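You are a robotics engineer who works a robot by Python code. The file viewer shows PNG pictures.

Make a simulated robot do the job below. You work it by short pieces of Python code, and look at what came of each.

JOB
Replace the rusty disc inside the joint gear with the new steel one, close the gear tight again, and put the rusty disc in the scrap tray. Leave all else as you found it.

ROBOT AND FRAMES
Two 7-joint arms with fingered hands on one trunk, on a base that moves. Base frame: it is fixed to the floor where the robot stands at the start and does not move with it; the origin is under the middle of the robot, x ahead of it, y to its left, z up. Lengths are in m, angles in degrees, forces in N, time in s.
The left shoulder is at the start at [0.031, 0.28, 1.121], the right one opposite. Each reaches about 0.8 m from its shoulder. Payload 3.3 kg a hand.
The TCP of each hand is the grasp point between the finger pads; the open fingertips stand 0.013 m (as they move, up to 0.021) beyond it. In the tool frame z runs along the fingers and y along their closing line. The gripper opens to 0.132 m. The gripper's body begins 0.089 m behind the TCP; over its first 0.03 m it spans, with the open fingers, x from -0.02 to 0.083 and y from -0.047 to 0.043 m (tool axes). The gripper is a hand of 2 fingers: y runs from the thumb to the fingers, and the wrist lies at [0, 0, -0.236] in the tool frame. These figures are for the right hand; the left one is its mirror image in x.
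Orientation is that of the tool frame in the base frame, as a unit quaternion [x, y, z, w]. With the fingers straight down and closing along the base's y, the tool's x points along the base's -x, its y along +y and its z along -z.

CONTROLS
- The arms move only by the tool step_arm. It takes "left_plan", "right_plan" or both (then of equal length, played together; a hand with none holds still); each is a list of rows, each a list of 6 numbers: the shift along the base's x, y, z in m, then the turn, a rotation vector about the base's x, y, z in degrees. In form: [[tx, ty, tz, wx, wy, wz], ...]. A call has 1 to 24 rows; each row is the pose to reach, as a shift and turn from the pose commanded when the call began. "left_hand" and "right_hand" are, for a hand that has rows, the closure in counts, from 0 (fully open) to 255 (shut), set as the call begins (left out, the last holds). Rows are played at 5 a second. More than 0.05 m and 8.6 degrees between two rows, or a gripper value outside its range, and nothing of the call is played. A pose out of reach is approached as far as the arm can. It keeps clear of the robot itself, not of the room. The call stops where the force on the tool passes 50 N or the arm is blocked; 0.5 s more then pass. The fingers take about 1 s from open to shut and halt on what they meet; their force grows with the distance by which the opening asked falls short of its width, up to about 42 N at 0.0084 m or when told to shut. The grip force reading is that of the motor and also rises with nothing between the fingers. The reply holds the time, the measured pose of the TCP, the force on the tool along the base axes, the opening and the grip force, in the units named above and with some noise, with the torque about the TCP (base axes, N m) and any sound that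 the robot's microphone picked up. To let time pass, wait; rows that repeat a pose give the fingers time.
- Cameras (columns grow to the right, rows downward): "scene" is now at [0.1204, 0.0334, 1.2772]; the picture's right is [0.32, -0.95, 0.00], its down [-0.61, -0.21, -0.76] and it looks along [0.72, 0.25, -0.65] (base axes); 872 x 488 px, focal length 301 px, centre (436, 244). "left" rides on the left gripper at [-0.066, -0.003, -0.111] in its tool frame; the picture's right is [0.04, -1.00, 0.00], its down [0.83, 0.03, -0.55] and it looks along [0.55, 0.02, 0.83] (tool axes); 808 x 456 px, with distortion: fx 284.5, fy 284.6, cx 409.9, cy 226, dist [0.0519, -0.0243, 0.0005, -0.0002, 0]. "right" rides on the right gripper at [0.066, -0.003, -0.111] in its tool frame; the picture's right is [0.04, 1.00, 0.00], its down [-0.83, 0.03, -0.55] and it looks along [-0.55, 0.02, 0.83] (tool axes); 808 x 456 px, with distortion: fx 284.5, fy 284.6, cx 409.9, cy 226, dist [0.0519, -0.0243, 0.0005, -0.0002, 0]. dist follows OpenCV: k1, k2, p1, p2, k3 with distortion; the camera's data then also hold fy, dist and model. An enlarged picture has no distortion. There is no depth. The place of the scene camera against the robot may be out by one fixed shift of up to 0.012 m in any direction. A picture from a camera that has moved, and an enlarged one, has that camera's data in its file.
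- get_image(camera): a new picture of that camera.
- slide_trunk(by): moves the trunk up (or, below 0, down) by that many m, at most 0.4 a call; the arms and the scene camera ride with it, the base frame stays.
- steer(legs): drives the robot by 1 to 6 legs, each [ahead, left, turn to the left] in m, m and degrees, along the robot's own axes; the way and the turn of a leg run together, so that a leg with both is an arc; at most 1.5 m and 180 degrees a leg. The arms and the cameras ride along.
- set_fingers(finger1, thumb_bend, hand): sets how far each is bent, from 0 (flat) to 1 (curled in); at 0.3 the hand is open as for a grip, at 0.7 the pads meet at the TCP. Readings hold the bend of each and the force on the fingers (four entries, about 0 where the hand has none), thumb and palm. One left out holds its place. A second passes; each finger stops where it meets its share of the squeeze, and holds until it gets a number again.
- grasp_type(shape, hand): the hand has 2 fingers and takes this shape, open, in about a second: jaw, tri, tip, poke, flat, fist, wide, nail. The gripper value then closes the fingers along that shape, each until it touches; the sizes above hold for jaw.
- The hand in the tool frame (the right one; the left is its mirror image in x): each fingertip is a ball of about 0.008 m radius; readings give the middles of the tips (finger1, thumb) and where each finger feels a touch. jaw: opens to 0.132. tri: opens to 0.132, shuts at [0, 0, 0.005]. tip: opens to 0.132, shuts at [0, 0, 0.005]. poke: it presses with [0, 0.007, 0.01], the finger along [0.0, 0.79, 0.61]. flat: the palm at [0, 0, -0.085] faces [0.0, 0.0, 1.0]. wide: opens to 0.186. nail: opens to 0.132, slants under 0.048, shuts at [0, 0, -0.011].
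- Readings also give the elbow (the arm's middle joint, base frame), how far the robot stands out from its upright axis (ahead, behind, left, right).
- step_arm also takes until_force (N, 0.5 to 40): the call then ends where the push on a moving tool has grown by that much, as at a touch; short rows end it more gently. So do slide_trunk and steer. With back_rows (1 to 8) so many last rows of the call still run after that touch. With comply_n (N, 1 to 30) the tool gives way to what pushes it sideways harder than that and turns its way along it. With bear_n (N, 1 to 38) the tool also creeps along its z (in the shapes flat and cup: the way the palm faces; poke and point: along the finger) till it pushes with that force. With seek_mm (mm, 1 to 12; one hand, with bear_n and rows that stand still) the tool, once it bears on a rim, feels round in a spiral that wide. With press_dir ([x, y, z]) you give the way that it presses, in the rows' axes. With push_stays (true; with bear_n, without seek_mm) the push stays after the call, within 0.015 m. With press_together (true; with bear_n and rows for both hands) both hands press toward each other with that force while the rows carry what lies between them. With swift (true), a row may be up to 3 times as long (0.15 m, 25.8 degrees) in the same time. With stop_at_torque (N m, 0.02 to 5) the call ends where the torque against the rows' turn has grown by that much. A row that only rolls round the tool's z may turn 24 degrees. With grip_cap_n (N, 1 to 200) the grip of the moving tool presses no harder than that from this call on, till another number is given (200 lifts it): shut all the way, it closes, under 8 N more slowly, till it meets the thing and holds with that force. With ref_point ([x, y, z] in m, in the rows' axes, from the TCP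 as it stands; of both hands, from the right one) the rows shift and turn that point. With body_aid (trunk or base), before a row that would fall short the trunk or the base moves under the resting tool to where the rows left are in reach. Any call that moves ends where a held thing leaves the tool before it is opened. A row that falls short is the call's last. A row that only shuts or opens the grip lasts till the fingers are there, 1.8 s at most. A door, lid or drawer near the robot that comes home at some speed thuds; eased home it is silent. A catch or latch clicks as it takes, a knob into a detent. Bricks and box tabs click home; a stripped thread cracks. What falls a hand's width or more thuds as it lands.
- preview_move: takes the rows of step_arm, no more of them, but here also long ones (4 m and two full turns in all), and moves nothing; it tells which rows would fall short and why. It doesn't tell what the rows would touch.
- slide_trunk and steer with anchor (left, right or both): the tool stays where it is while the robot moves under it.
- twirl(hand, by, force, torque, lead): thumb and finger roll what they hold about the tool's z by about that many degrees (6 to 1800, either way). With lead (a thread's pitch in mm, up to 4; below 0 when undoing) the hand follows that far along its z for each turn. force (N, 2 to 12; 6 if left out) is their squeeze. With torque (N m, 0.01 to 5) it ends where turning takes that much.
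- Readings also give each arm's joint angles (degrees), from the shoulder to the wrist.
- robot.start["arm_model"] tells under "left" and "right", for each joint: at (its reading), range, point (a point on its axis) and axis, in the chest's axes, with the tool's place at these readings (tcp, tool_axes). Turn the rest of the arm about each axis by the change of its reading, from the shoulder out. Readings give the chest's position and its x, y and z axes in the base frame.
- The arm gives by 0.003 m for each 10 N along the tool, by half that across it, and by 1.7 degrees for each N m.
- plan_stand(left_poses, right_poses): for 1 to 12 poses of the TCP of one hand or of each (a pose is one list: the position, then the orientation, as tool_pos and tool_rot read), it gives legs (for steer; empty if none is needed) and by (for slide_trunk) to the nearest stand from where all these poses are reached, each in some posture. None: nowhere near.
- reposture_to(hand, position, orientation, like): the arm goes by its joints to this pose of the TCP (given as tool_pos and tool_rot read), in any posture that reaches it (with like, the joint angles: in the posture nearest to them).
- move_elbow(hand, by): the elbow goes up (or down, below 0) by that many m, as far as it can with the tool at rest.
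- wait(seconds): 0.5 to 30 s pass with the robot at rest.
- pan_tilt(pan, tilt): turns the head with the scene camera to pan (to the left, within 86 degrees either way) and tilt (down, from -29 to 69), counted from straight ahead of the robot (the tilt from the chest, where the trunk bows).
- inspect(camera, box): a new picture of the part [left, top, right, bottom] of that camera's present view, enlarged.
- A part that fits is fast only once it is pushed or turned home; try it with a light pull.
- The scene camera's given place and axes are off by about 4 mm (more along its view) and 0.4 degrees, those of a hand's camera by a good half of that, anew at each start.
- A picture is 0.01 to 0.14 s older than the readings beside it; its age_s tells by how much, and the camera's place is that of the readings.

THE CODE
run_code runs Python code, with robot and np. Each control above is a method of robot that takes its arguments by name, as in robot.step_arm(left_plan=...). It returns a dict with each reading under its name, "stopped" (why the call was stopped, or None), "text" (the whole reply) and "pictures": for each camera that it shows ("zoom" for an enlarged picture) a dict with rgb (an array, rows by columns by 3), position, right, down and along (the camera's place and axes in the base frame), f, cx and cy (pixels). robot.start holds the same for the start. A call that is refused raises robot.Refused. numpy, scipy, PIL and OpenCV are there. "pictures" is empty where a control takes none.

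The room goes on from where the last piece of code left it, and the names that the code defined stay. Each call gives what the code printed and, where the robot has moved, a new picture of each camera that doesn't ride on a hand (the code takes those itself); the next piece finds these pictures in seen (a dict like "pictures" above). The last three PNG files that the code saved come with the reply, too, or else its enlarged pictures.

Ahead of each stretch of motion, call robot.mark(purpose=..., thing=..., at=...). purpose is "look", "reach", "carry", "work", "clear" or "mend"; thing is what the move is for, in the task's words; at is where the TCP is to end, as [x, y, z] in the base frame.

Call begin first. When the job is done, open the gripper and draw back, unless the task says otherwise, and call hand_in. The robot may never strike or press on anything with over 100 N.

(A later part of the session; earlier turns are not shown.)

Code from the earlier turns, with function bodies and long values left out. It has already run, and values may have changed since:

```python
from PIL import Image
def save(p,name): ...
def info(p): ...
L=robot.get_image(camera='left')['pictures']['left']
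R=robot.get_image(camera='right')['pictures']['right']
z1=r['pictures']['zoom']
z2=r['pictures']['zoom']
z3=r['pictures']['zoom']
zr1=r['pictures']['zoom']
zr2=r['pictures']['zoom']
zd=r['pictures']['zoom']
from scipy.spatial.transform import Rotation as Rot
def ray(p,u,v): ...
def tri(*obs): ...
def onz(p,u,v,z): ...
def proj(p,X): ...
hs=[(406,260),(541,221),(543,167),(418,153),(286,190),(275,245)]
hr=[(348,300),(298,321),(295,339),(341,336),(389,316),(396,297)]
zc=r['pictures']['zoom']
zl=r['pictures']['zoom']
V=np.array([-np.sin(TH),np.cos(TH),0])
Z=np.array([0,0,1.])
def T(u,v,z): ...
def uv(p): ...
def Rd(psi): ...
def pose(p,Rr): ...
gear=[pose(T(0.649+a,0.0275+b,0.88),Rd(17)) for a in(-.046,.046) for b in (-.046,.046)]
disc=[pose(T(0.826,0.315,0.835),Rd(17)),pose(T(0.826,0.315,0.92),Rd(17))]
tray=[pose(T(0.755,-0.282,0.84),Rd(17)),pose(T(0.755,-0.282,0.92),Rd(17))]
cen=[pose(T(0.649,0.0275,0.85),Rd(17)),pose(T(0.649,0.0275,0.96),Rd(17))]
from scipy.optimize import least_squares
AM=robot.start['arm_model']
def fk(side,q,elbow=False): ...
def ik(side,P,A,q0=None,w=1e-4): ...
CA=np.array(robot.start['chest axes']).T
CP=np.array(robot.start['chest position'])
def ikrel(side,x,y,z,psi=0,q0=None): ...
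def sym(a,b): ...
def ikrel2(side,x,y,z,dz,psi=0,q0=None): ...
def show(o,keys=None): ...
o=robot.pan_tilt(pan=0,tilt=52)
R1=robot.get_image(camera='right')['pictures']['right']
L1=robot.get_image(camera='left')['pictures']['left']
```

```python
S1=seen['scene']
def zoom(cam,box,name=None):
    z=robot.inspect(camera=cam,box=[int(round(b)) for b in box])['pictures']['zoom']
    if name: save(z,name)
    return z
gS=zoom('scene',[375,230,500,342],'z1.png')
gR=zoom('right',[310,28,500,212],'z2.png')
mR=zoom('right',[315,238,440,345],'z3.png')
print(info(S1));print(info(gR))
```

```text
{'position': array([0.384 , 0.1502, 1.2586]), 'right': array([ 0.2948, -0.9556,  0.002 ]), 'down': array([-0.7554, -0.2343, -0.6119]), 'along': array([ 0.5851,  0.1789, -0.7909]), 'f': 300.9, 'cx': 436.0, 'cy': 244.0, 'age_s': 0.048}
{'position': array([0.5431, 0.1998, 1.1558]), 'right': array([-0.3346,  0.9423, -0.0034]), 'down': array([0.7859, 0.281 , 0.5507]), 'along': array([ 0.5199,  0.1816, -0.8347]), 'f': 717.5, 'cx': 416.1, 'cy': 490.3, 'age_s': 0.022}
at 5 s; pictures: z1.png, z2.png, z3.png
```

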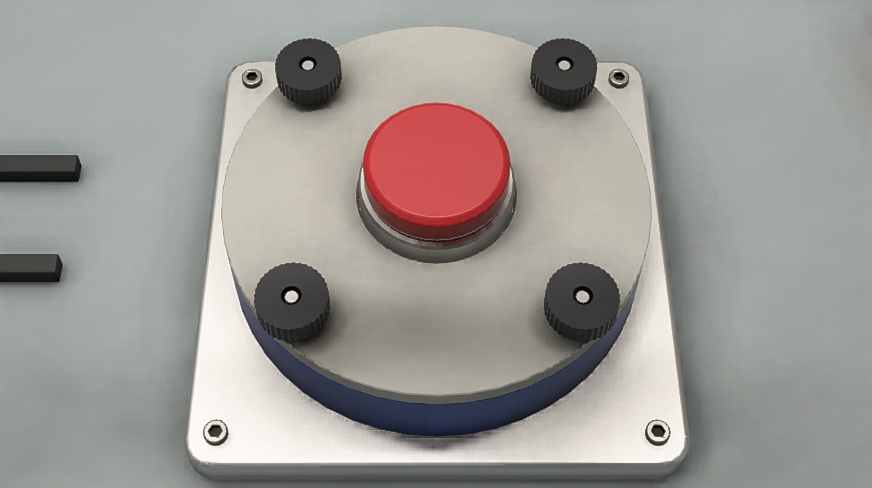

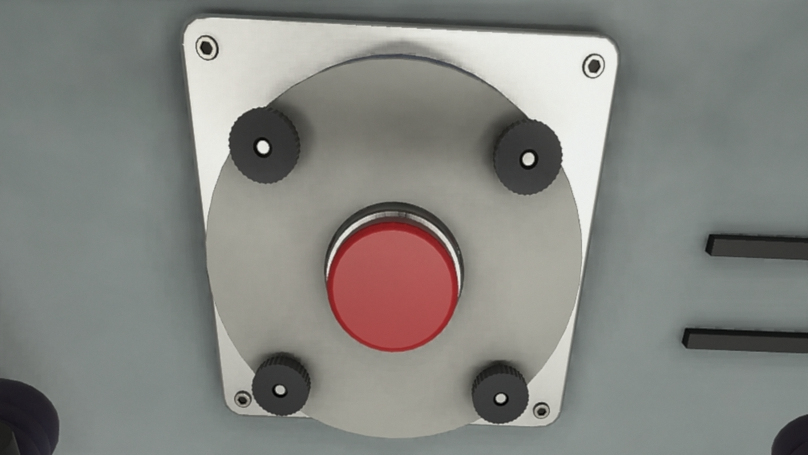

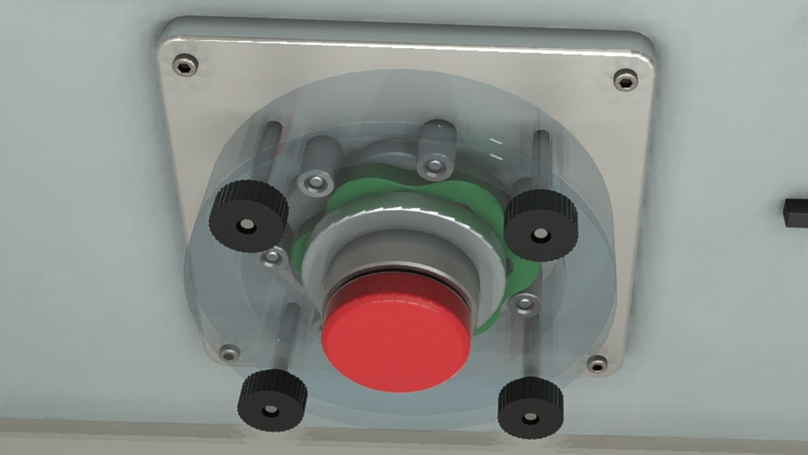

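```python
def blob(p,u,v,r=9,bright=True,it=2):
    g=np.asarray(p['rgb']).astype(float).mean(2)
    for _ in range(it):
        x0,y0=int(round(u)),int(round(v));yy,xx=np.mgrid[y0-r:y0+r+1,x0-r:x0+r+1]
        w=g[yy,xx];m=(xx-u)**2+(yy-v)**2<=r*r
        if not bright: w=-w
        th=(w[m].max()+w[m].min())/2
        ww=(w>th)*m
        u=(xx*ww).sum()/ww.sum();v=(yy*ww).sum()/ww.sum()
    return u+0.5,v+0.5
OBS=[]
def ob(p,cam,name,u,v,s=1.0): OBS.append((p,cam,name,u,v,s))
for p,cam,pts,r in [(gS,'scene',{'sNR':(582,296),'sFR':(564,65),'sFL':(308,65),'sNL':(292,296)},11),
                  (gR,'right',{'sNR':(263,147),'sFR':(280,390),'sFL':(501,399),'sNL':(529,159)},11),
                  (z2,'scene',{'sNR':(572,251),'sFR':(570,85),'sFL':(312,81),'sNL':(285,244)},10),
                  (zr1,'right',{'sNR':(364,157),'sFR':(374,250)},6),
                  (mR,'right',{'mNR':(248,224),'mFR':(271,410),'mFL':(530,418),'mNL':(541,234)},9),
                  (z1,'scene',{'mNR':(578,216),'mFR':(569,83),'mFL':(298,79),'mNL':(284,211)},10),
                  (zr1,'right',{'mNR':(347,373),'mFR':(356,426)},5)]:
    for n,(u,v) in pts.items():
        uu,vv=blob(p,u,v,r);ob(p,cam,n,uu,vv);print(n,round(uu,1),round(vv,1),end='; ')
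    print()
for p,cam,pts in [(gS,'scene',{'bNR':(658,430.5),'bFR':(619,76),'bFL':(252,76),'bNL':(215.5,430.5)}),
                  (gR,'right',{'bNR':(207,47.5),'bFR':(242.5,400),'bFL':(541.5,411),'bNL':(594,66.5)}),
                  (z2,'scene',{'bFR':(638,140),'bNL':(202,399)}),
                  (zr1,'right',{'bNR':(296,79),'bFR':(320,222)})]:
    for n,(u,v) in pts.items(): ob(p,cam,n,u,v,1.5)
gL=zoom('left',[660,0,808,200],'z1.png')
rS=zoom('scene',[135,170,395,316],'z2.png')
rR=zoom('right',[455,100,808,315],'z3.png')
```

```text
sNR 582.7 296.8; sFR 564.5 65.5; sFL 307.8 65.5; sNL 291.4 296.8; 
sNR 263.1 147.3; sFR 280.1 389.8; sFL 500.9 398.4; sNL 528.5 159.0; 
sNR 572.0 252.0; sFR 570.3 87.0; sFL 312.3 82.5; sNL 284.9 246.2; 
sNR 364.6 157.1; sFR 374.5 250.1; 
mNR 247.3 223.8; mFR 271.1 408.7; mFL 530.7 416.4; mNL 540.9 233.2; 
mNR 578.6 218.8; mFR 569.9 86.0; mFL 298.5 82.4; mNL 284.2 214.6; 
mNR 347.4 373.1; mFR 356.9 425.4;
at 5 s; pictures: z1.png, z2.png, z3.png
```

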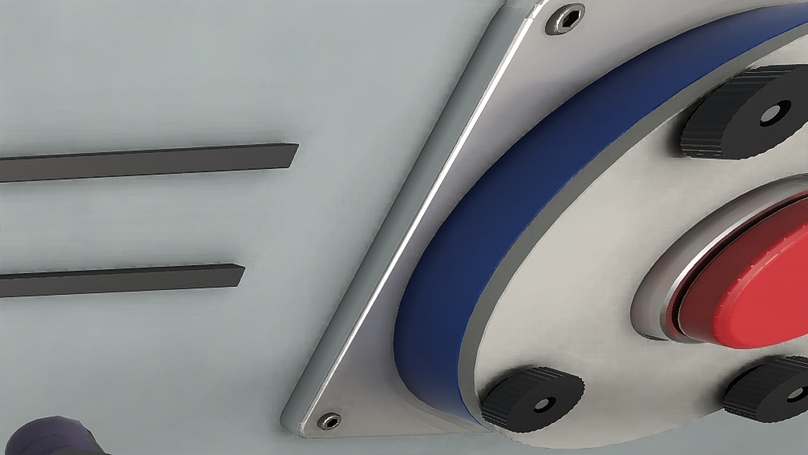

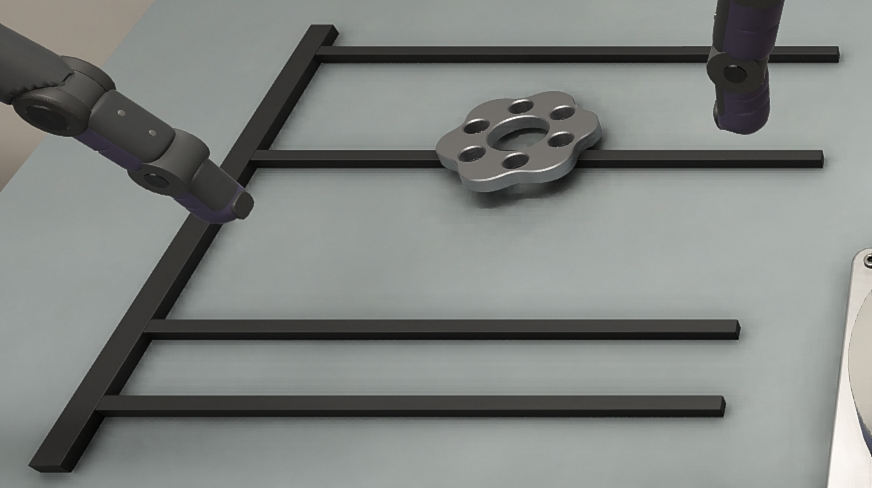

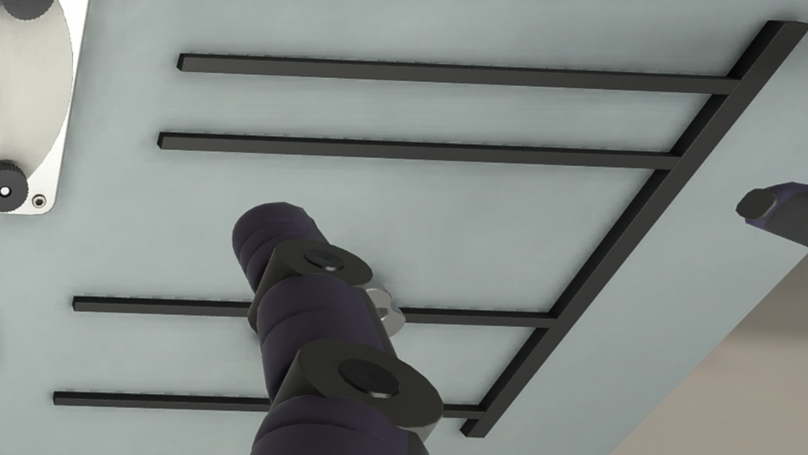

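```python
for n,(u,v) in {'sFL':(773,113),'sNL':(541,404),'sNR':(797,393)}.items():
    uu,vv=blob(gL,u,v,9);print(uu,vv);ob(gL,'left',n,uu,vv,1.5)
ob(gL,'left','bFL',569,17,2);ob(gL,'left','bNL',330.5,421,2)
# rail ends (top centre of the free end), numbered from the near one
for p,cam,pts in [(rS,'scene',{'r1':(723,401),'r2':(738,324),'r3':(822,153.5),'r4':(838,50)}),
                  (rR,'right',{'r1':(183,63.5),'r2':(162,142),'r3':(75,305),'r4':(55,400)}),
                  (z3,'scene',{'r1':(685,362),'r2':(701,307.5),'r3':(790,185.5),'r4':(810,109)}),
                  (gL,'left',{'r1':(239,276),'r2':(294,155)})]:
    for n,(u,v) in pts.items(): ob(p,cam,n,u,v,2.5)
for i,(a,b) in enumerate(zip(hs,hr)): ob(zd,'scene','h%d'%i,*a,3);ob(zr2,'right','h%d'%i,*b,2)
for i,a in enumerate([(515,160),(560,139),(563,112),(521,105.5),(477,125.5),(471.5,153.5)]): ob(rS,'scene','h%d'%i,*a,1.5)
ob(zc,'scene','tc',63,404,2);ob(zl,'left','tc',233,413,2)
CAMS=['scene','right','left'];CAL={c:np.zeros(6) for c in CAMS};CAL['shift']=np.zeros(3)
def axes(p): return np.array([p['right'],p['down'],p['along']],float).T
def corr(p,cam,cal=None,extra=None):
    cal=CAL if cal is None else cal
    A=axes(p);u_,_,vt=np.linalg.svd(A);A=u_@vt;c=cal[cam];pos=np.array(p['position'])+A@c[:3]
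    if cam=='scene':
        hd=np.radians(17.2) if p['position'][0]>0.25 else 0.0
        pos=pos+Rot.from_euler('z',hd).apply(cal['shift'])
    A2=A@Rot.from_rotvec(c[3:]).as_matrix()
    if extra is not None: pos=pos+extra[:3];A2=Rot.from_rotvec(extra[3:]).as_matrix()@A2
    q=dict(p);q['position']=pos;q['right'],q['down'],q['along']=A2.T;return q
def BA(obs,verbose=True,cons=None):
    names=sorted({o[2] for o in obs});names=[n for n in names if sum(o[2]==n for o in obs)>1]
    obs=[o for o in obs if o[2] in names]
    X0=np.array([tri(*[(corr(o[0],o[1]),o[3],o[4]) for o in obs if o[2]==n])[0] for n in names])
    key=lambda o:(o[1],tuple(np.round(o[0]['position'],4)))
    keys=sorted({key(o) for o in obs})
    pics={}
    for o in obs: pics.setdefault(id(o[0]),[]).append(o)
    def unpack(x):
        cal={c:x[6*i:6*i+6] for i,c in enumerate(CAMS)};cal['shift']=x[18:21]
        ex={k:x[21+6*i:27+6*i] for i,k in enumerate(keys)}
        X=dict(zip(names,x[21+6*len(keys):].reshape(-1,3)));return cal,ex,X
    def f(x):
        cal,ex,X=unpack(x);r=[]
        for os_ in pics.values():
            q=corr(os_[0][0],os_[0][1],cal,ex[key(os_[0])])
            pr=proj(q,np.array([X[o[2]] for o in os_]))
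            r.append(((pr-np.array([[o[3],o[4]] for o in os_]))/np.array([[o[5]] for o in os_])).ravel())
        r.append(cal['scene']/np.r_[.0025,.0025,.004,[np.radians(.3)]*3]);r.append(cal['shift']/.005)
        for c in('right','left'): r.append(cal[c]/np.r_[.0015,.0015,.0022,[np.radians(.18)]*3])
        for k in keys: r.append(ex[k]/np.r_[[.0004]*3,[np.radians(.08)]*3])
        if cons: r.append(np.array(cons(X)))
        return np.concatenate(r)
    x0=np.r_[np.concatenate([CAL[c] for c in CAMS]),CAL['shift'],np.zeros(6*len(keys)),X0.ravel()]
    s=least_squares(f,x0,x_scale=1e-3,loss='soft_l1',f_scale=2)
    cal,ex,X=unpack(s.x)
    cov=np.linalg.inv(s.jac.T@s.jac);sd=np.sqrt(np.diag(cov))[21+6*len(keys):].reshape(-1,3)
    if verbose:
        print('cost',s.cost,'n',len(s.fun))
        for c in CAMS: print(c,cal[c][:3]*1000,np.degrees(cal[c][3:]))
        print('shift',cal['shift']*1000)
        for n,d in zip(names,sd): print(n,uv(X[n]),(d*1000).round(1))
    return cal,ex,X
def cons(X):
    r=[]
    for g in('s','b','m'):
        zs=np.array([X[g+k][2] for k in('NR','FR','FL','NL')]);r+=list((zs-zs.mean())/0.0002)
    zs=np.array([X['r%d'%k][2] for k in(1,2,3,4)]);r+=list((zs-zs.mean())/0.0005)
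    return r
CAL,EX,PT=BA(OBS,cons=cons)
```

```text
771.451048951049 112.75874125874125
541.9625 404.1125
795.993670886076 393.3101265822785
cost 11.999728807041341 n 223
scene [ 1.4896 -2.6651  6.747 ] [-0.1372 -0.1508 -0.1335]
right [-0.2026 -0.4016  1.4864] [ 0.0477 -0.1294 -0.1146]
left [-0.2724  0.8589 -0.2055] [-0.0075 -0.17    0.0695]
shift [ 4.6587 -1.9676  2.7328]
bFL [0.7387 0.1002 0.8353] [1.6 1.4 1.7]
bFR [ 0.7399 -0.0478  0.8353] [1.8 1.6 1.7]
bNL [0.591  0.0993 0.8352] [1.4 1.3 1.7]
bNR [ 0.5917 -0.0484  0.8353] [1.5 1.5 1.7]
h0 [0.8025 0.3046 0.8412] [2.8 2.8 2.8]
h1 [0.8218 0.2857 0.8381] [3.  2.8 2.8]
h2 [0.8484 0.2937 0.8334] [3.2 3.  3. ]
h3 [0.8537 0.3203 0.8328] [3.2 3.2 3. ]
h4 [0.8348 0.3393 0.8354] [3.  3.2 2.9]
h5 [0.808  0.3312 0.8404] [2.8 2.9 2.8]
mFL [0.9612 0.0442 0.8795] [2.6 1.7 2. ]
mFR [ 0.9618 -0.049   0.8795] [2.7 1.7 2. ]
mNL [0.8678 0.0436 0.8795] [2.2 1.6 2. ]
mNR [ 0.8685 -0.0495  0.8795] [2.3 1.6 2. ]
r1 [0.6574 0.1659 0.8288] [1.5 1.4 1.8]
r2 [0.7013 0.1659 0.8289] [1.5 1.4 1.8]
r3 [0.8192 0.1368 0.8289] [2.2 1.8 1.9]
r4 [0.9086 0.1372 0.8289] [2.6 2.  1.9]
sFL [0.7113 0.0728 0.879 ] [1.5 1.4 1.6]
sFR [ 0.7119 -0.0205  0.8791] [1.6 1.5 1.7]
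sNL [0.6181 0.0722 0.879 ] [1.4 1.3 1.6]
sNR [ 0.6187 -0.021   0.879 ] [1.5 1.4 1.6]
tc [0.4911 0.6018 0.8213] [1.5 4.5 3.3]
at 5 s; pictures: none, as the robot has not moved
```

```python
from PIL import ImageDraw
def key_(p,cam): return (cam,tuple(np.round(p['position'],4)))
def C(p,cam): return corr(p,cam,CAL,EX.get(key_(p,cam)))
G=np.mean([PT['s'+k] for k in('NR','FR','FL','NL')],0);print(uv(G))
def circ(c,r,z,n=90):
    a=np.linspace(0,2*np.pi,n);return np.c_[c[0]+r*np.cos(a),c[1]+r*np.sin(a),np.full(n,z)]
def overlay(p,cam,curves,name,dots=True):
    im=Image.fromarray(np.asarray(p['rgb']).astype(np.uint8));d=ImageDraw.Draw(im);q=C(p,cam)
    cols=['lime','yellow','cyan','magenta','orange','white']
    for i,cv in enumerate(curves):
        for u,v in proj(q,np.atleast_2d(cv)): d.ellipse([u-1.2,v-1.2,u+0.2,v+0.2],fill=cols[i%6])
    im.save(name)
def fitrz(c,pts,free=False,z0=0.87):
    def f(x):
        cc=c[:2]+(x[2:4] if free else 0)
        return np.concatenate([[np.linalg.norm(onz(C(p,cam),u,v,x[1])[:2]-cc)-x[0] for u,v in P] for p,cam,P in pts])
    s=least_squares(f,[0.03,z0]+([0,0] if free else []));return s.x,np.abs(s.fun).max()
print('cover top',fitrz(G,[(gS,'scene',[(436,27),(222,212),(651,208),(436,395)]),(gR,'right',[(400,57),(206,256),(582,265),(395,438)]),(gL,'left',[(473,383)])]))
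print('cover bottom',onz(C(gS,'scene'),436,404,0.86))
print('hole',fitrz(G,[(gS,'scene',[(356,195),(517,195),(436,263)]),(gR,'right',[(395,202),(324,270),(464,273)]),(gL,'left',[(631,315)])]))
print('knob top',fitrz(G,[(gS,'scene',[(436,103),(364,160),(510,160)]),(gR,'right',[(392,351),(328,288),(458,290)])]))
print('nut top',fitrz(PT['sNR'],[(gS,'scene',[(582,263),(545,296),(619,296),(582,329)]),(gR,'right',[(263,112),(229,146),(298,148),(264,183)])]))
def zat(p,cam,u,v,c,r):
    o,d=ray(C(p,cam),u,v);a=d[:2]@d[:2];b=2*(o[:2]-c[:2])@d[:2];cc=(o[:2]-c[:2])@(o[:2]-c[:2])-r*r
    t=(-b-np.sqrt(max(b*b-4*a*cc,0)))/(2*a);return (o+t*d)[2]
print('cover top/bot/housing bottom',[zat(z2,'scene',436,v,G,0.076) for v in (336,350,409)])
print('nut top/bot',[zat(z2,'scene',572,v,PT['sNR'],0.012) for v in (272,295)])
print('knob',[zat(z2,'scene',435,v,G,0.0245) for v in (183,188,212,217,240)])
```

```text
[0.665  0.0259 0.879 ]
cover top (array([0.0747, 0.8665]), np.float64(0.00025515932076922154))
cover bottom [0.5569 0.1973 0.86  ]
hole (array([0.028 , 0.8673]), np.float64(0.00013161072278991895))
knob top (array([0.0246, 0.8859]), np.float64(0.0002096166260786604))
nut top (array([0.0117, 0.8795]), np.float64(0.0006788256257420824))
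cover top/bot/housing bottom [np.float64(0.8675466153196871), np.float64(0.8615412830417165), np.float64(0.8353678074206796)]
nut top/bot [np.float64(0.8805790107218543), np.float64(0.870901071975897)]
knob [np.float64(0.8889756393274133), np.float64(0.8868958557314603), np.float64(0.8767885503123631), np.float64(0.8746565750117603), np.float64(0.8647300820786252)]
at 5 s; pictures: none, as the robot has not moved
```

```python
from scipy.interpolate import CubicSpline, PchipInterpolator
from scipy.spatial.transform import Slerp
ST={'o':o}
def upd(o):
    if 'left_tool_pos' in o: ST['o']=o
    return o
def pos(h): return np.array(ST['o'][h+'_tool_pos'])
def rot(h): return Rot.from_quat(ST['o'][h+'_tool_rot'])
def tips(h): return pos(h)+rot(h).apply(np.array(ST['o'][h+'_fingertips']))
def yaw(h):
    y=rot(h).apply([0,1,0]);return np.degrees(np.arctan2(-y[0],y[1]))
def rep(o,hs=('right',),extra=True):
    upd(o);print('t',o.get('t'),'stopped:',o.get('stopped'))
    std=('_tool_','_wrist_','_torque','_finger','_shape','_bend','_joint','_elbow','trunk travel','robot x','stands out','chest ','head pan')
    for l in o['text'].split('\n'):
        if not any(k in l.split(':')[0] for k in std) and not l.startswith('t:'): print('  >',l)
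    for h in hs:
        zt=rot(h).apply([0,0,1])
        print(' ',h,'uvz',uv(pos(h)),'yaw %.1f'%yaw(h),'zaxis',uv(zt).round(3),'F',o[h+'_wrist_force'],'Tq',o[h+'_torque'],'gap',o[h+'_finger_gap'],'grip',o[h+'_finger_force'],o[h+'_finger forces'])
        if extra: print('    tips',o[h+'_fingertips'],'q',o[h+'_joint angles'])
    return o
def cnt(gap,full=0.132): return int(round(np.clip(255*(1-gap/full),0,255)))
def path(h,wps,Rt=None,n=None,speed=0.035,rfrac=0.85,p0=None,R0_=None,ease=True):
    """smooth rows through waypoints (base frame), turning to Rt on the way"""
    p0=pos(h) if p0 is None else p0;Rs=rot(h) if R0_ is None else R0_
    P=np.array([p0]+[np.asarray(w,float) for w in wps])
    d=np.r_[0,np.cumsum(np.maximum(np.linalg.norm(np.diff(P,axis=0),axis=1),1e-5))]
    sp=PchipInterpolator(d,P) 
    dense=sp(np.linspace(0,d[-1],400));s=np.r_[0,np.cumsum(np.linalg.norm(np.diff(dense,axis=0),axis=1))]
    rv=np.zeros(3) if Rt is None else (Rt*Rs.inv()).as_rotvec(degrees=True)
    if n is None: n=int(max(2,np.ceil(1.3*s[-1]/speed),np.ceil(1.35*np.linalg.norm(rv)/7.5/rfrac)))
    n=min(n,24);t=np.arange(1,n+1)/n
    e=0.45*t+0.55*(3*t*t-2*t**3) if ease else t
    rows=[]
    for k in e:
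        p=np.array([np.interp(k*s[-1],s,dense[:,i]) for i in range(3)]) if s[-1]>1e-6 else P[-1]
        rows.append([float(x) for x in np.r_[p-p0,rv*min(1,k/rfrac)]])
    return rows
def go(h,wps,Rt=None,hand=None,n=None,speed=0.035,hold=0,rfrac=0.85,**kw):
    rows=path(h,wps,Rt,n,speed,rfrac);rows+= [rows[-1]]*hold
    a={h+'_plan':rows}
    if hand is not None: a[h+'_hand']=hand
    return rep(robot.step_arm(**a,**kw),(h,))
def mark(p,t,at): robot.mark(purpose=p,thing=t,at=[float(x) for x in at])
def cam(c,name=None):
    p=robot.get_image(camera=c)['pictures'][c]
    if name: save(p,name)
    return p
def zoomat(c,X,half,name=None,pic=None):
    p=cam(c) if pic is None else pic
    u,v=proj(C(p,c),X);W,H=p['rgb'].shape[1],p['rgb'].shape[0]
    hw=half*W/H
    u=np.clip(u,hw,W-hw);v=np.clip(v,half,H-half)
    return zoom(c,[u-hw,v-half,u+hw,v+half],name)
def xyz(p,z): return np.array([p[0],p[1],z])
tgt=xyz(PT['sNR'],0.925)
mark('reach','near right thumb nut of the joint gear',xyz(PT['sNR'],0.885))
rep(robot.grasp_type(shape='tip',hand='right'))
o=go('right',[tgt],Rd(17),hand=cnt(0.042))
a1=zoomat('right',PT['sNR'],110,'z1.png')
a2=zoomat('scene',PT['sNR']+[0,0,0.015],45,'z2.png')
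```

```text
t 5.9 stopped: None
  right uvz [0.6441 0.0365 1.0447] yaw 17.1 zaxis [-0.003 -0.006 -1.   ] F [-0.5, 0.3, -0.5] Tq [0.0, 0.02, -0.02] gap 0.1321 grip 0.0 [0.0, 0.1, 0.0, 0.0, 0.0, 0.0]
    tips [[0.0, 0.0737, 0.0052], [-0.0004, -0.074, 0.0043]] q [140.8, -15.9, -105.1, 67.9, -83.0, 53.1, 80.6]
t 8.2 stopped: None
  > right joints allow a turn about the tool's z of: [70.0, -300.0]
  right uvz [ 0.6184 -0.0239  0.9259] yaw 17.4 zaxis [-0.002  0.002 -1.   ] F [1.3, -0.1, 0.3] Tq [-0.02, -0.02, -0.03] gap 0.0401 grip 0.1 [0.0, 0.0, 0.1, 0.0, 0.0, 0.0]
    tips [[-0.0005, 0.0272, 0.0053], [0.0, -0.029, 0.0044]] q [127.8, 1.1, -104.9, 106.1, -65.9, 29.3, 106.8]
at 8 s; pictures: scene, z1.png, z2.png
```

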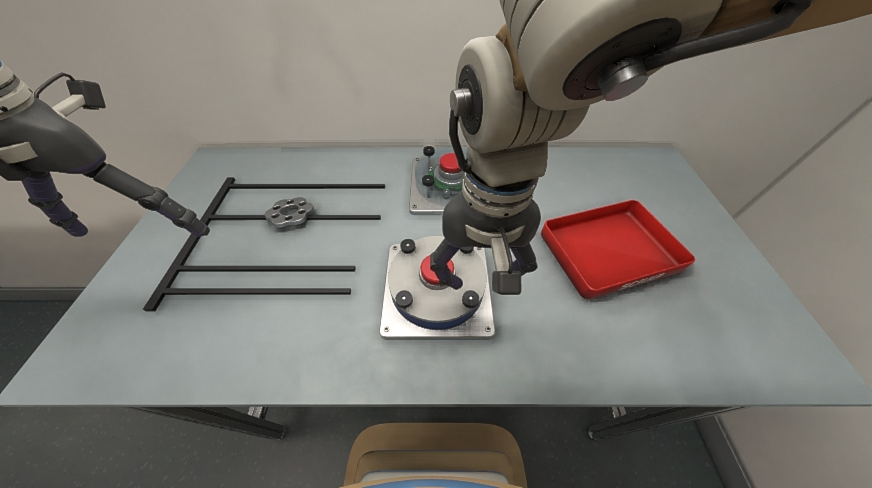

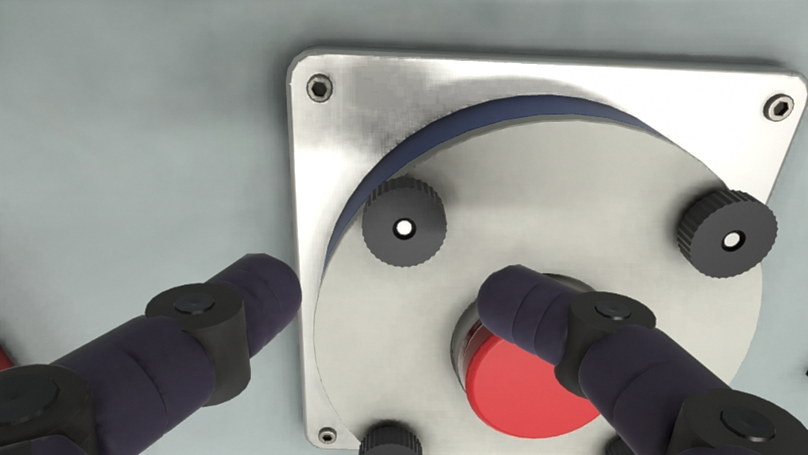

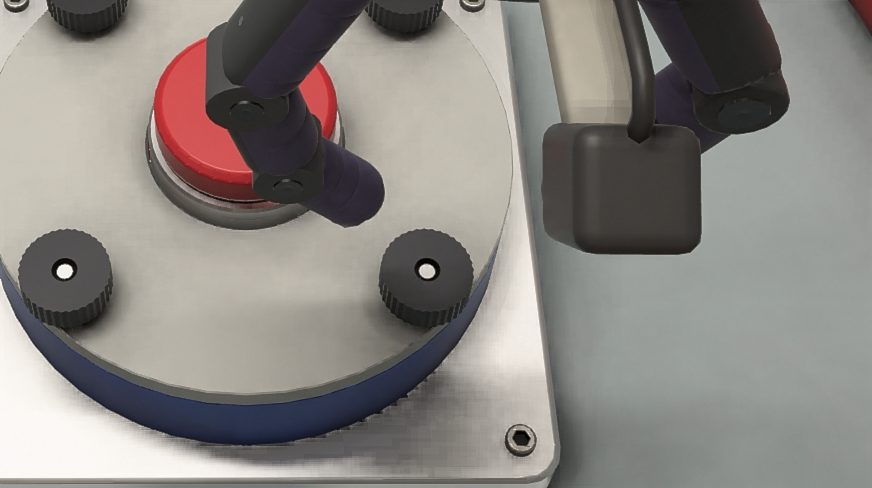

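```python
for n,(u,v) in {'sNR':(404,228),'sNL':(732,239)}.items():
    uu,vv=blob(a1,u,v,11);print(n,uu,vv,proj(C(a1,'right'),PT[n]));ob(a1,'right',n,uu,vv)
for n,(u,v) in {'bNR':(319.5,88),'bNL':(779,107),'bFR':(327.5,436)}.items(): ob(a1,'right',n,u,v,1.5);print(n,proj(C(a1,'right'),PT[n]))
for n,(u,v) in {'sNR':(427,271),'sNL':(64,271)}.items():
    uu,vv=blob(a2,u,v,12);print(n,uu,vv,proj(C(a2,'scene'),PT[n]));ob(a2,'scene',n,uu,vv)
CAL,EX,PT=BA(OBS,cons=cons)
r=robot.get_image(camera='right');print(r['text'][:1500]);print(r.keys())
```

```text
sNR 404.3475609756098 227.7560975609756 [404.2514 226.1489]
sNL 731.7948717948718 239.72435897435898 [732.1878 238.6892]
bNR [319.9417  87.2027]
bNL [780.5705 108.1612]
bFR [326.8943 436.1847]
sNR 427.10655737704917 271.2103825136612 [429.3155 271.0648]
sNL 64.84594594594594 271.4189189189189 [ 67.0954 271.1696]
cost 13.34356932399967 n 249
scene [ 1.4367 -2.8843  6.9693] [-0.124  -0.1591 -0.1556]
right [-0.2141 -0.4685  1.4037] [ 0.0221 -0.1201 -0.1141]
left [-0.3142  0.8366 -0.2603] [-0.012  -0.157   0.0586]
shift [ 4.4748 -2.2924  2.7322]
bFL [0.7388 0.1002 0.8353] [1.5 1.3 1.6]
bFR [ 0.7401 -0.0477  0.8353] [1.7 1.5 1.6]
bNL [0.591  0.0992 0.8353] [1.3 1.3 1.6]
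bNR [ 0.5919 -0.0484  0.8353] [1.4 1.4 1.6]
h0 [0.8024 0.3046 0.8414] [2.7 2.8 2.7]
h1 [0.8217 0.2857 0.8383] [2.9 2.8 2.7]
h2 [0.8483 0.2938 0.8336] [3.1 3.  2.9]
h3 [0.8536 0.3204 0.833 ] [3.1 3.1 2.9]
h4 [0.8347 0.3393 0.8356] [2.9 3.1 2.8]
h5 [0.8079 0.3312 0.8405] [2.7 2.9 2.7]
mFL [0.9614 0.0444 0.8796] [2.4 1.6 1.9]
mFR [ 0.9621 -0.0489  0.8796] [2.5 1.6 1.9]
mNL [0.8679 0.0437 0.8796] [2.  1.5 1.9]
mNR [ 0.8687 -0.0494  0.8796] [2.2 1.5 1.9]
r1 [0.6575 0.1659 0.8289] [1.4 1.4 1.8]
r2 [0.7014 0.166  0.829 ] [1.5 1.4 1.8]
r3 [0.8194 0.1369 0.829 ] [2.2 1.7 1.9]
r4 [0.9087 0.1374 0.829 ] [2.5 1.9 1.9]
sFL [0.7114 0.0728 0.8791] [1.4 1.3 1.6]
sFR [ 0.712  -0.0204  0.8792] [1.5 1.4 1.6]
sNL [0.6183 0.0722 0.8791] [1.3 1.2 1.6]
sNR [ 0.6189 -0.021   0.8791] [1.4 1.3 1.6]
tc [0.491  0.6019 0.8212] [1.4 4.4 3.2]
taken
dict_keys(['stopped', 'text', 'taken', 'pictures'])
at 8 s; pictures: none, as the robot has not moved
```

```python
def mount(h,p,o):
    Rr=Rot.from_quat(o[h+'_tool_rot']);return Rr.inv().apply(np.array(p['position'])-np.array(o[h+'_tool_pos'])),Rr.inv().as_matrix()@axes(p)
print(mount('right',R,robot.start));print(mount('left',L,robot.start))
for i in range(4):
    p=cam('right');print(p['position'],p['along'],mount('right',p,ST['o'])[0])
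```

```text
(array([ 0.0656, -0.0027, -0.1114]), array([[ 0.0394, -0.8335, -0.5512],
       [ 0.9992,  0.0318,  0.0235],
       [-0.0021, -0.5518,  0.8341]]))
(array([-0.0662, -0.0044, -0.1116]), array([[ 0.0406,  0.8331,  0.5516],
       [-0.9992,  0.032 ,  0.025 ],
       [ 0.0032, -0.5522,  0.8338]]))
[0.5367 0.1348 1.037 ] [ 0.5195  0.1883 -0.8335] [ 0.066  -0.0035 -0.111 ]
[0.5367 0.1348 1.037 ] [ 0.5195  0.1883 -0.8335] [ 0.066  -0.0035 -0.111 ]
[0.5367 0.1348 1.037 ] [ 0.5195  0.1883 -0.8335] [ 0.066  -0.0035 -0.111 ]
[0.5367 0.1348 1.037 ] [ 0.5195  0.1883 -0.8335] [ 0.066  -0.0035 -0.111 ]
at 8 s; pictures: none, as the robot has not moved
```

```python
def tipmid(h): return np.array(ST['o'][h+'_fingertips']).mean(0)
tgt=xyz(PT['sNR'],0.8825)+V*0.0005
o=go('right',[xyz(tgt,0.905),tgt],Rd(17),n=5,until_force=6)
a1=zoomat('right',PT['sNR'],80,'z1.png')
print(uv(tips('right')[0]),uv(tips('right')[1]))
```

```text
t 10.4 stopped: None
  > right joints allow a turn about the tool's z of: [70.0, -290.0]
  right uvz [ 0.6182 -0.0216  0.8826] yaw 16.8 zaxis [ 0.002  0.002 -1.   ] F [0.1, 0.1, 0.0] Tq [-0.03, 0.0, 0.02] gap 0.0425 grip 0.0 [0.0, 0.0, 0.1, 0.1, 0.1, 0.0]
    tips [[0.0003, 0.0289, 0.0049], [0.0, -0.0289, 0.0051]] q [122.1, -0.9, -107.6, 106.5, -64.3, 22.7, 108.3]
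[0.618  0.0073 0.8777] [ 0.6181 -0.0505  0.8775]
at 10 s; pictures: scene, z1.png
```

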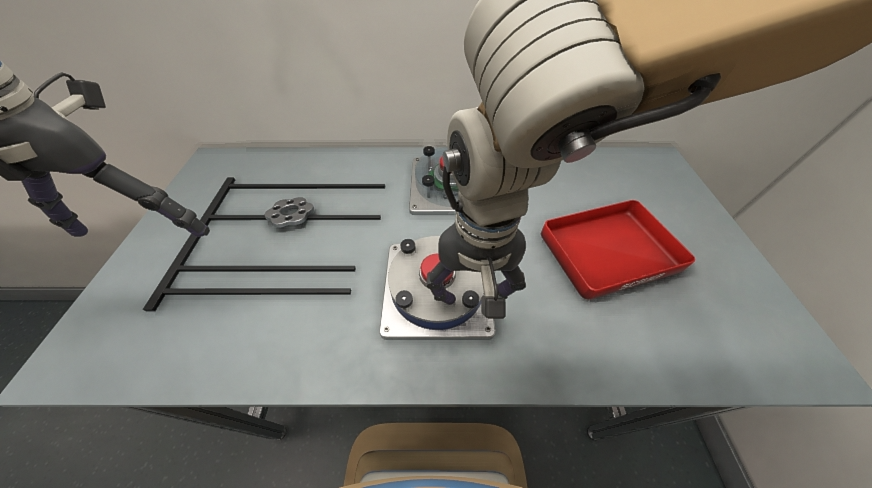

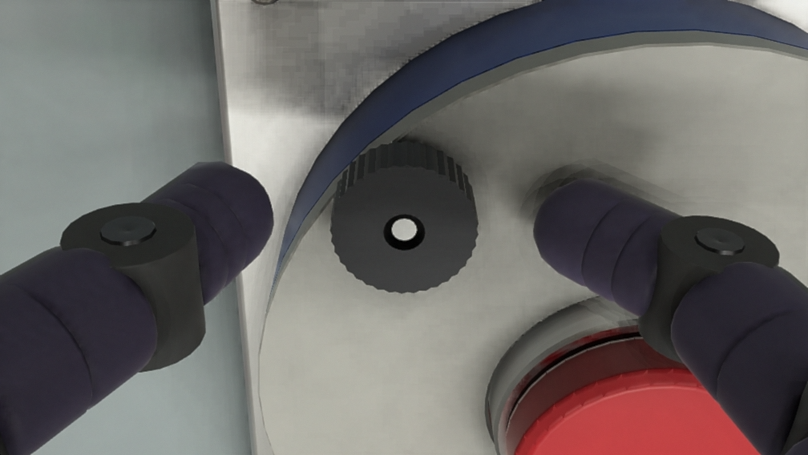

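```python
mark('work','near right thumb nut: undo',pos('right'))
o=rep(robot.twirl(hand='right',by=-360,force=8,lead=-1.0))
a2=zoomat('right',PT['sNR'],80,'z1.png')
```

```text
t 34.6 stopped: None
  > left_mean force: [-0.05, -0.04, 0.04]
  > right_mean force: [-0.14, -0.3, -0.39]
  > fingers rolled: -360.0
  > strokes: 3
  right uvz [ 0.6212 -0.0202  0.8835] yaw -163.2 zaxis [-0.001 -0.004 -1.   ] F [-0.4, -0.3, -0.1] Tq [-0.02, -0.01, 0.0] gap 0.0278 grip 0.0 [0.0, 0.0, 0.0, 0.0, 0.1, 0.0]
    tips [[0.0, 0.0223, 0.0065], [-0.0001, -0.0232, 0.0049]] q [118.0, -0.4, -103.4, 104.7, -70.5, 20.8, -73.8]
at 35 s; pictures: scene, z1.png
```

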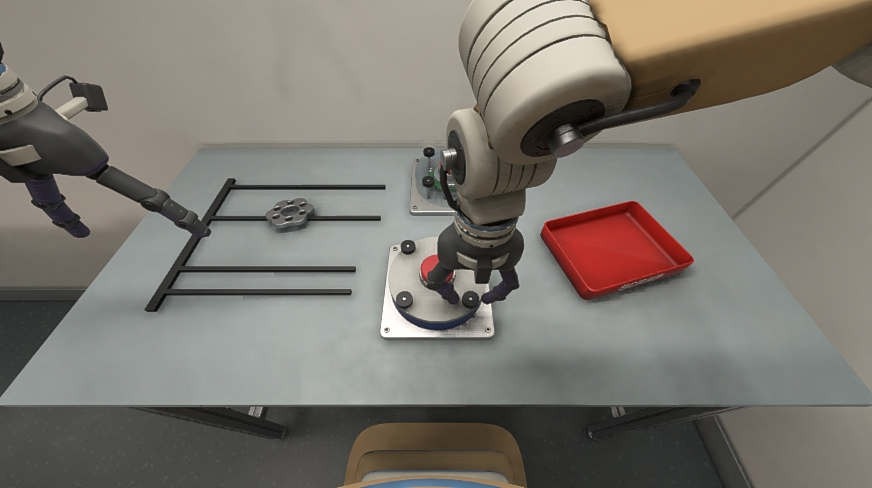

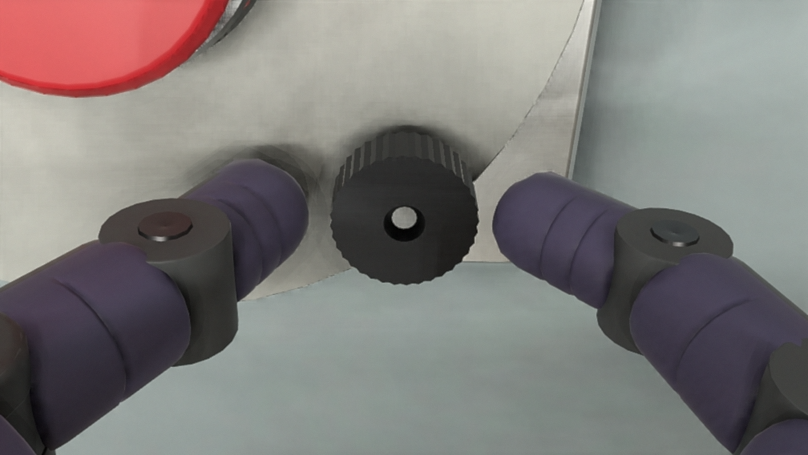

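```python
def ell_dark(p,u,v,R_=110,th=None):
    g=np.asarray(p['rgb']).astype(np.uint8)
    return g
for p,(u,v) in ((a1,(404,229)),(a2,(403,217))):
    uu,vv=blob(p,u,v,15);X=onz(C(p,'right'),uu,vv,0.8791);print(uu,vv,uv(X))
def crop(p,u,v,h,s=4):
    im=Image.fromarray(np.asarray(p['rgb']).astype(np.uint8)).crop((u-h,v-h,u+h,v+h)).resize((2*h*s,2*h*s),Image.BICUBIC)
    a=np.asarray(im).astype(float);a=255*(a/255)**0.55;return Image.fromarray(a.astype(np.uint8))
W=Image.new('RGB',(1440,720));W.paste(crop(a1,404,215,90),(0,0));W.paste(crop(a2,404,205,90),(720,0));W.save('c.png')
```

```text
404.3443396226415 229.55188679245282 [ 0.6192 -0.0208  0.8791]
404.24651162790695 217.75813953488372 [ 0.6208 -0.0209  0.8791]
at 35 s; pictures: c.png
```

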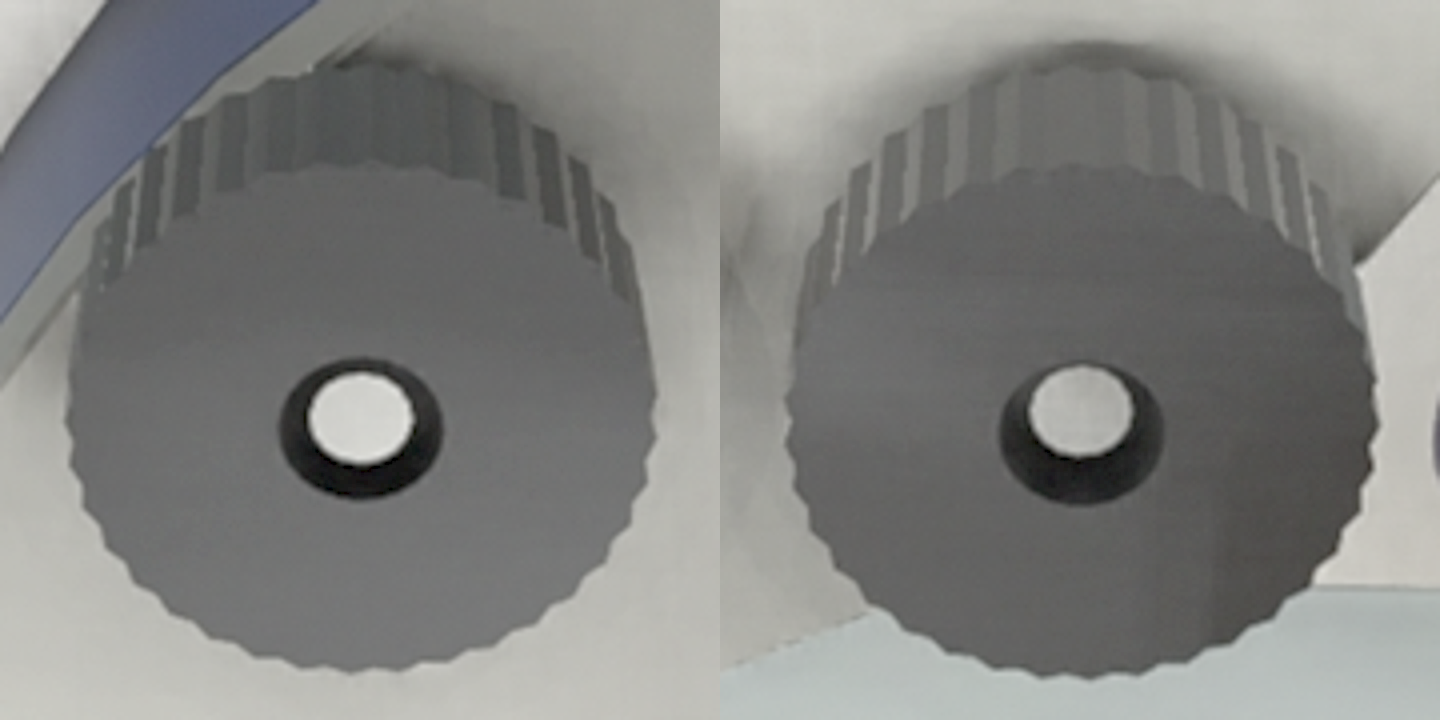

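```python
for p,(u,v) in ((a1,(404.34,229.55)),(a2,(404.25,217.76))): ob(p,'right','sNR',u,v,1.0)
o=rep(robot.twirl(hand='right',by=-1800,force=8,lead=-1.0))
a3=zoomat('right',PT['sNR'],80,'z1.png')
```

```text
t 105.0 stopped: None
  > left_mean force: [0.18, -0.11, -0.12]
  > right_mean force: [-0.24, -0.32, -0.21]
  > fingers rolled: -980.0
  > strokes: 6
  right uvz [ 0.6205 -0.0199  0.8862] yaw -82.1 zaxis [ 0.002 -0.018 -1.   ] F [0.0, -0.3, -0.2] Tq [0.02, 0.04, 0.02] gap 0.0262 grip 0.1 [0.1, 0.0, 0.1, 0.0, 0.0, 0.0]
    tips [[0.0004, 0.0226, 0.0047], [0.0002, -0.0219, 0.0049]] q [120.8, -1.6, -106.0, 104.8, -67.5, 22.8, -153.8]
at 105 s; pictures: scene, z1.png
```

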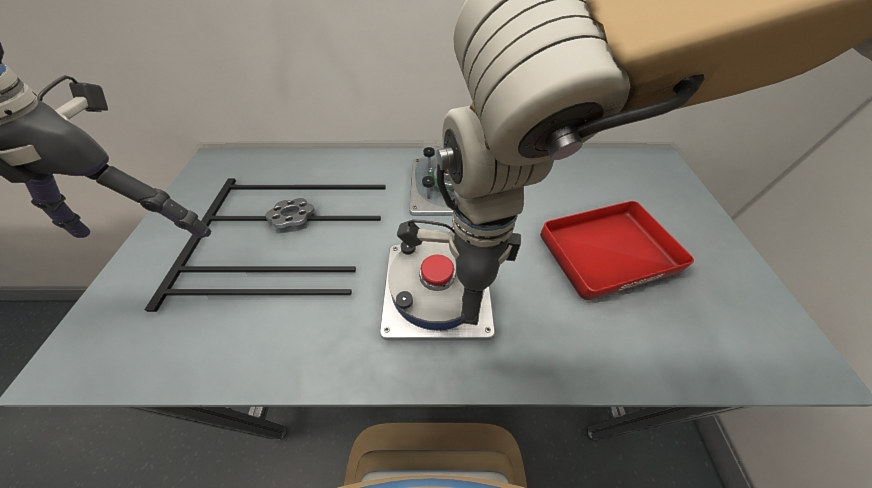

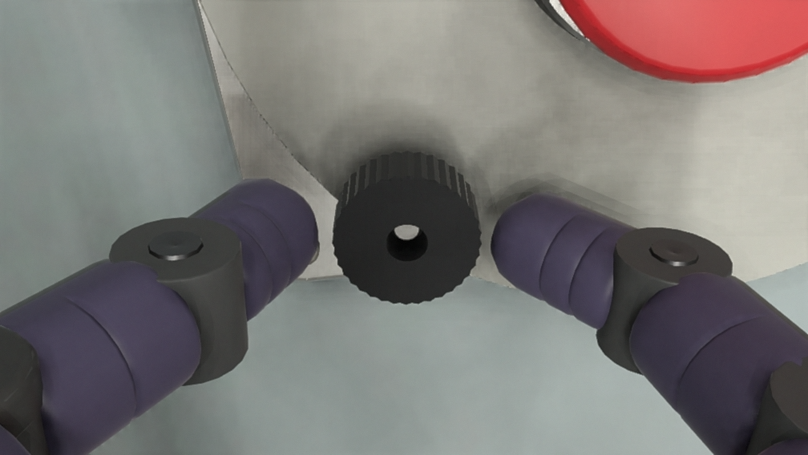

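```python
import time
t0=time.time()
uu,vv=406,232
o=rep(robot.twirl(hand='right',by=-1800,force=8,lead=-1.0))
print(time.time()-t0)
a3=zoomat('right',PT['sNR'],80,'z1.png')
```

```text
t 134.7 stopped: it has come off its thread and is still held
  > right_touch: [[-0.0003, 0.0111, 0.0056], [-0.0003, -0.0126, 0.0049]]
  > fingers rolled: -360.0
  > strokes: 3
  > stopped: it has come off its thread and is still held
  right uvz [ 0.6216 -0.0205  0.8919] yaw -81.9 zaxis [ 0.004 -0.014 -1.   ] F [0.0, 0.5, 0.5] Tq [0.01, 0.0, -0.04] gap 0.0189 grip 8.9 [7.6, 0.2, 0.0, 0.0, 7.8, 0.0]
    tips [[-0.0004, 0.0169, 0.004], [0.0003, -0.018, 0.0046]] q [122.0, -1.4, -106.2, 105.0, -66.9, 23.8, -154.0]
11.775071620941162
at 135 s; pictures: scene, z1.png
```

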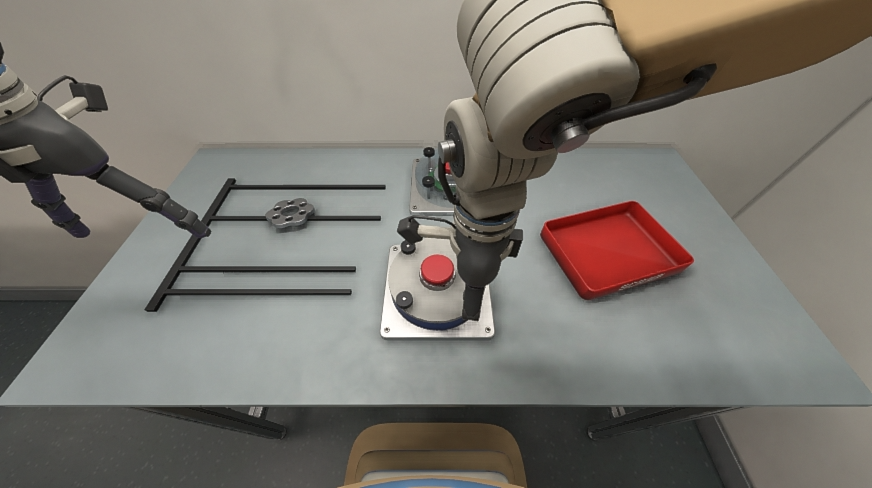

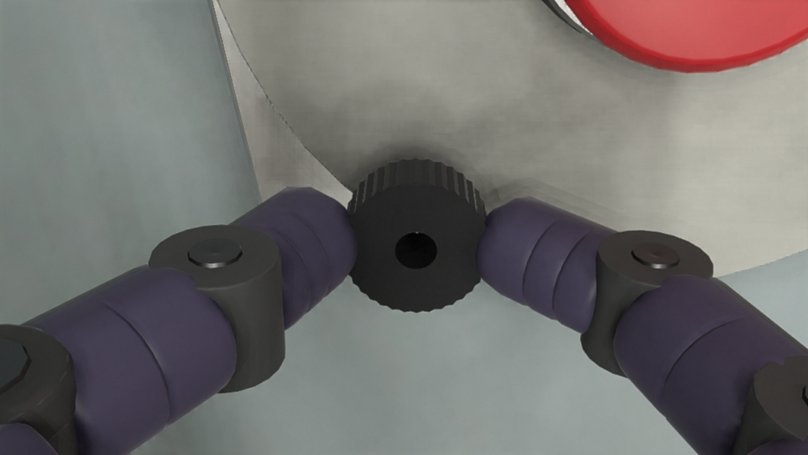

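```python
TZ=0.821
NUT={}
def park_nut(h,name,u,v,psi):
    p=pos(h);spot=T(u,v,0.845)
    NUT[name]={'off':p.copy(),'hand':h}
    mark('carry',name+' thumb nut',xyz(spot,0.837))
    p1=p+Z*0.010;p2=p+Z*0.020
    up=[[0,0,0.005,0,0,0],[0,0,0.012,0,0,0]]
    p0=p+Z*0.012
    mid=xyz(p+(spot-p)*0.12,p[2]+0.026);mid2=xyz(p+(spot-p)*0.75,p[2]+0.012);
    rows=path(h,[mid,mid2,xyz(spot,0.865),spot],Rd(psi),p0=p0,speed=0.03)
    rows=up+[[r[0],r[1],r[2]+0.012]+r[3:] for r in rows]
    o=rep(robot.step_arm(**{h+'_plan':rows}),(h,))
    if o['stopped']: return o
    o=go(h,[xyz(spot,0.832)],Rd(psi),n=6,until_force=2)
    return o
o=park_nut('right','near right',0.575,-0.125,197)
a=zoomat('scene',pos('right')-Z*0.01,35,'z1.png')
```

```text
t 139.1 stopped: None
  > right_touch: [[0.0, 0.0129, 0.0045], [0.0001, -0.0104, 0.0033]]
  > right joints allow a turn about the tool's z of: [240.0, -100.0]
  right uvz [ 0.5723 -0.1251  0.8453] yaw -162.9 zaxis [ 0.002 -0.002 -1.   ] F [0.1, -0.2, -0.1] Tq [-0.01, 0.02, 0.0] gap 0.0189 grip 42.4 [40.5, 0.1, 0.0, 0.0, 40.5, 0.0]
    tips [[-0.0004, 0.0169, 0.004], [0.0008, -0.0151, 0.0035]] q [114.9, 17.8, -108.0, 132.8, -68.0, 7.9, -66.6]
t 140.9 stopped: stopped in row 6 (right hand): the force on the tool changed by as much as was asked; the commanded pose now lies on the row's line, as far along as the tool got
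  > right_touch: [[0.0005, 0.0135, 0.0049], [0.0007, -0.0095, 0.003]]
  > right joints allow a turn about the tool's z of: [240.0, -100.0]
  > stopped in row 6 (right hand): the force on the tool changed by as much as was asked; the commanded pose now lies on the row's line, as far along as the tool got
  right uvz [ 0.5749 -0.1263  0.8354] yaw -162.8 zaxis [ 0.002 -0.002 -1.   ] F [0.3, 0.2, 1.4] Tq [0.01, -0.02, 0.01] gap 0.0189 grip 41.9 [40.9, 0.0, 0.1, 0.1, 40.9, 0.0]
    tips [[-0.0004, 0.0169, 0.004], [0.0008, -0.0151, 0.0035]] q [113.4, 17.5, -109.0, 132.0, -67.9, 6.1, -67.5]
at 141 s; pictures: scene, z1.png
```

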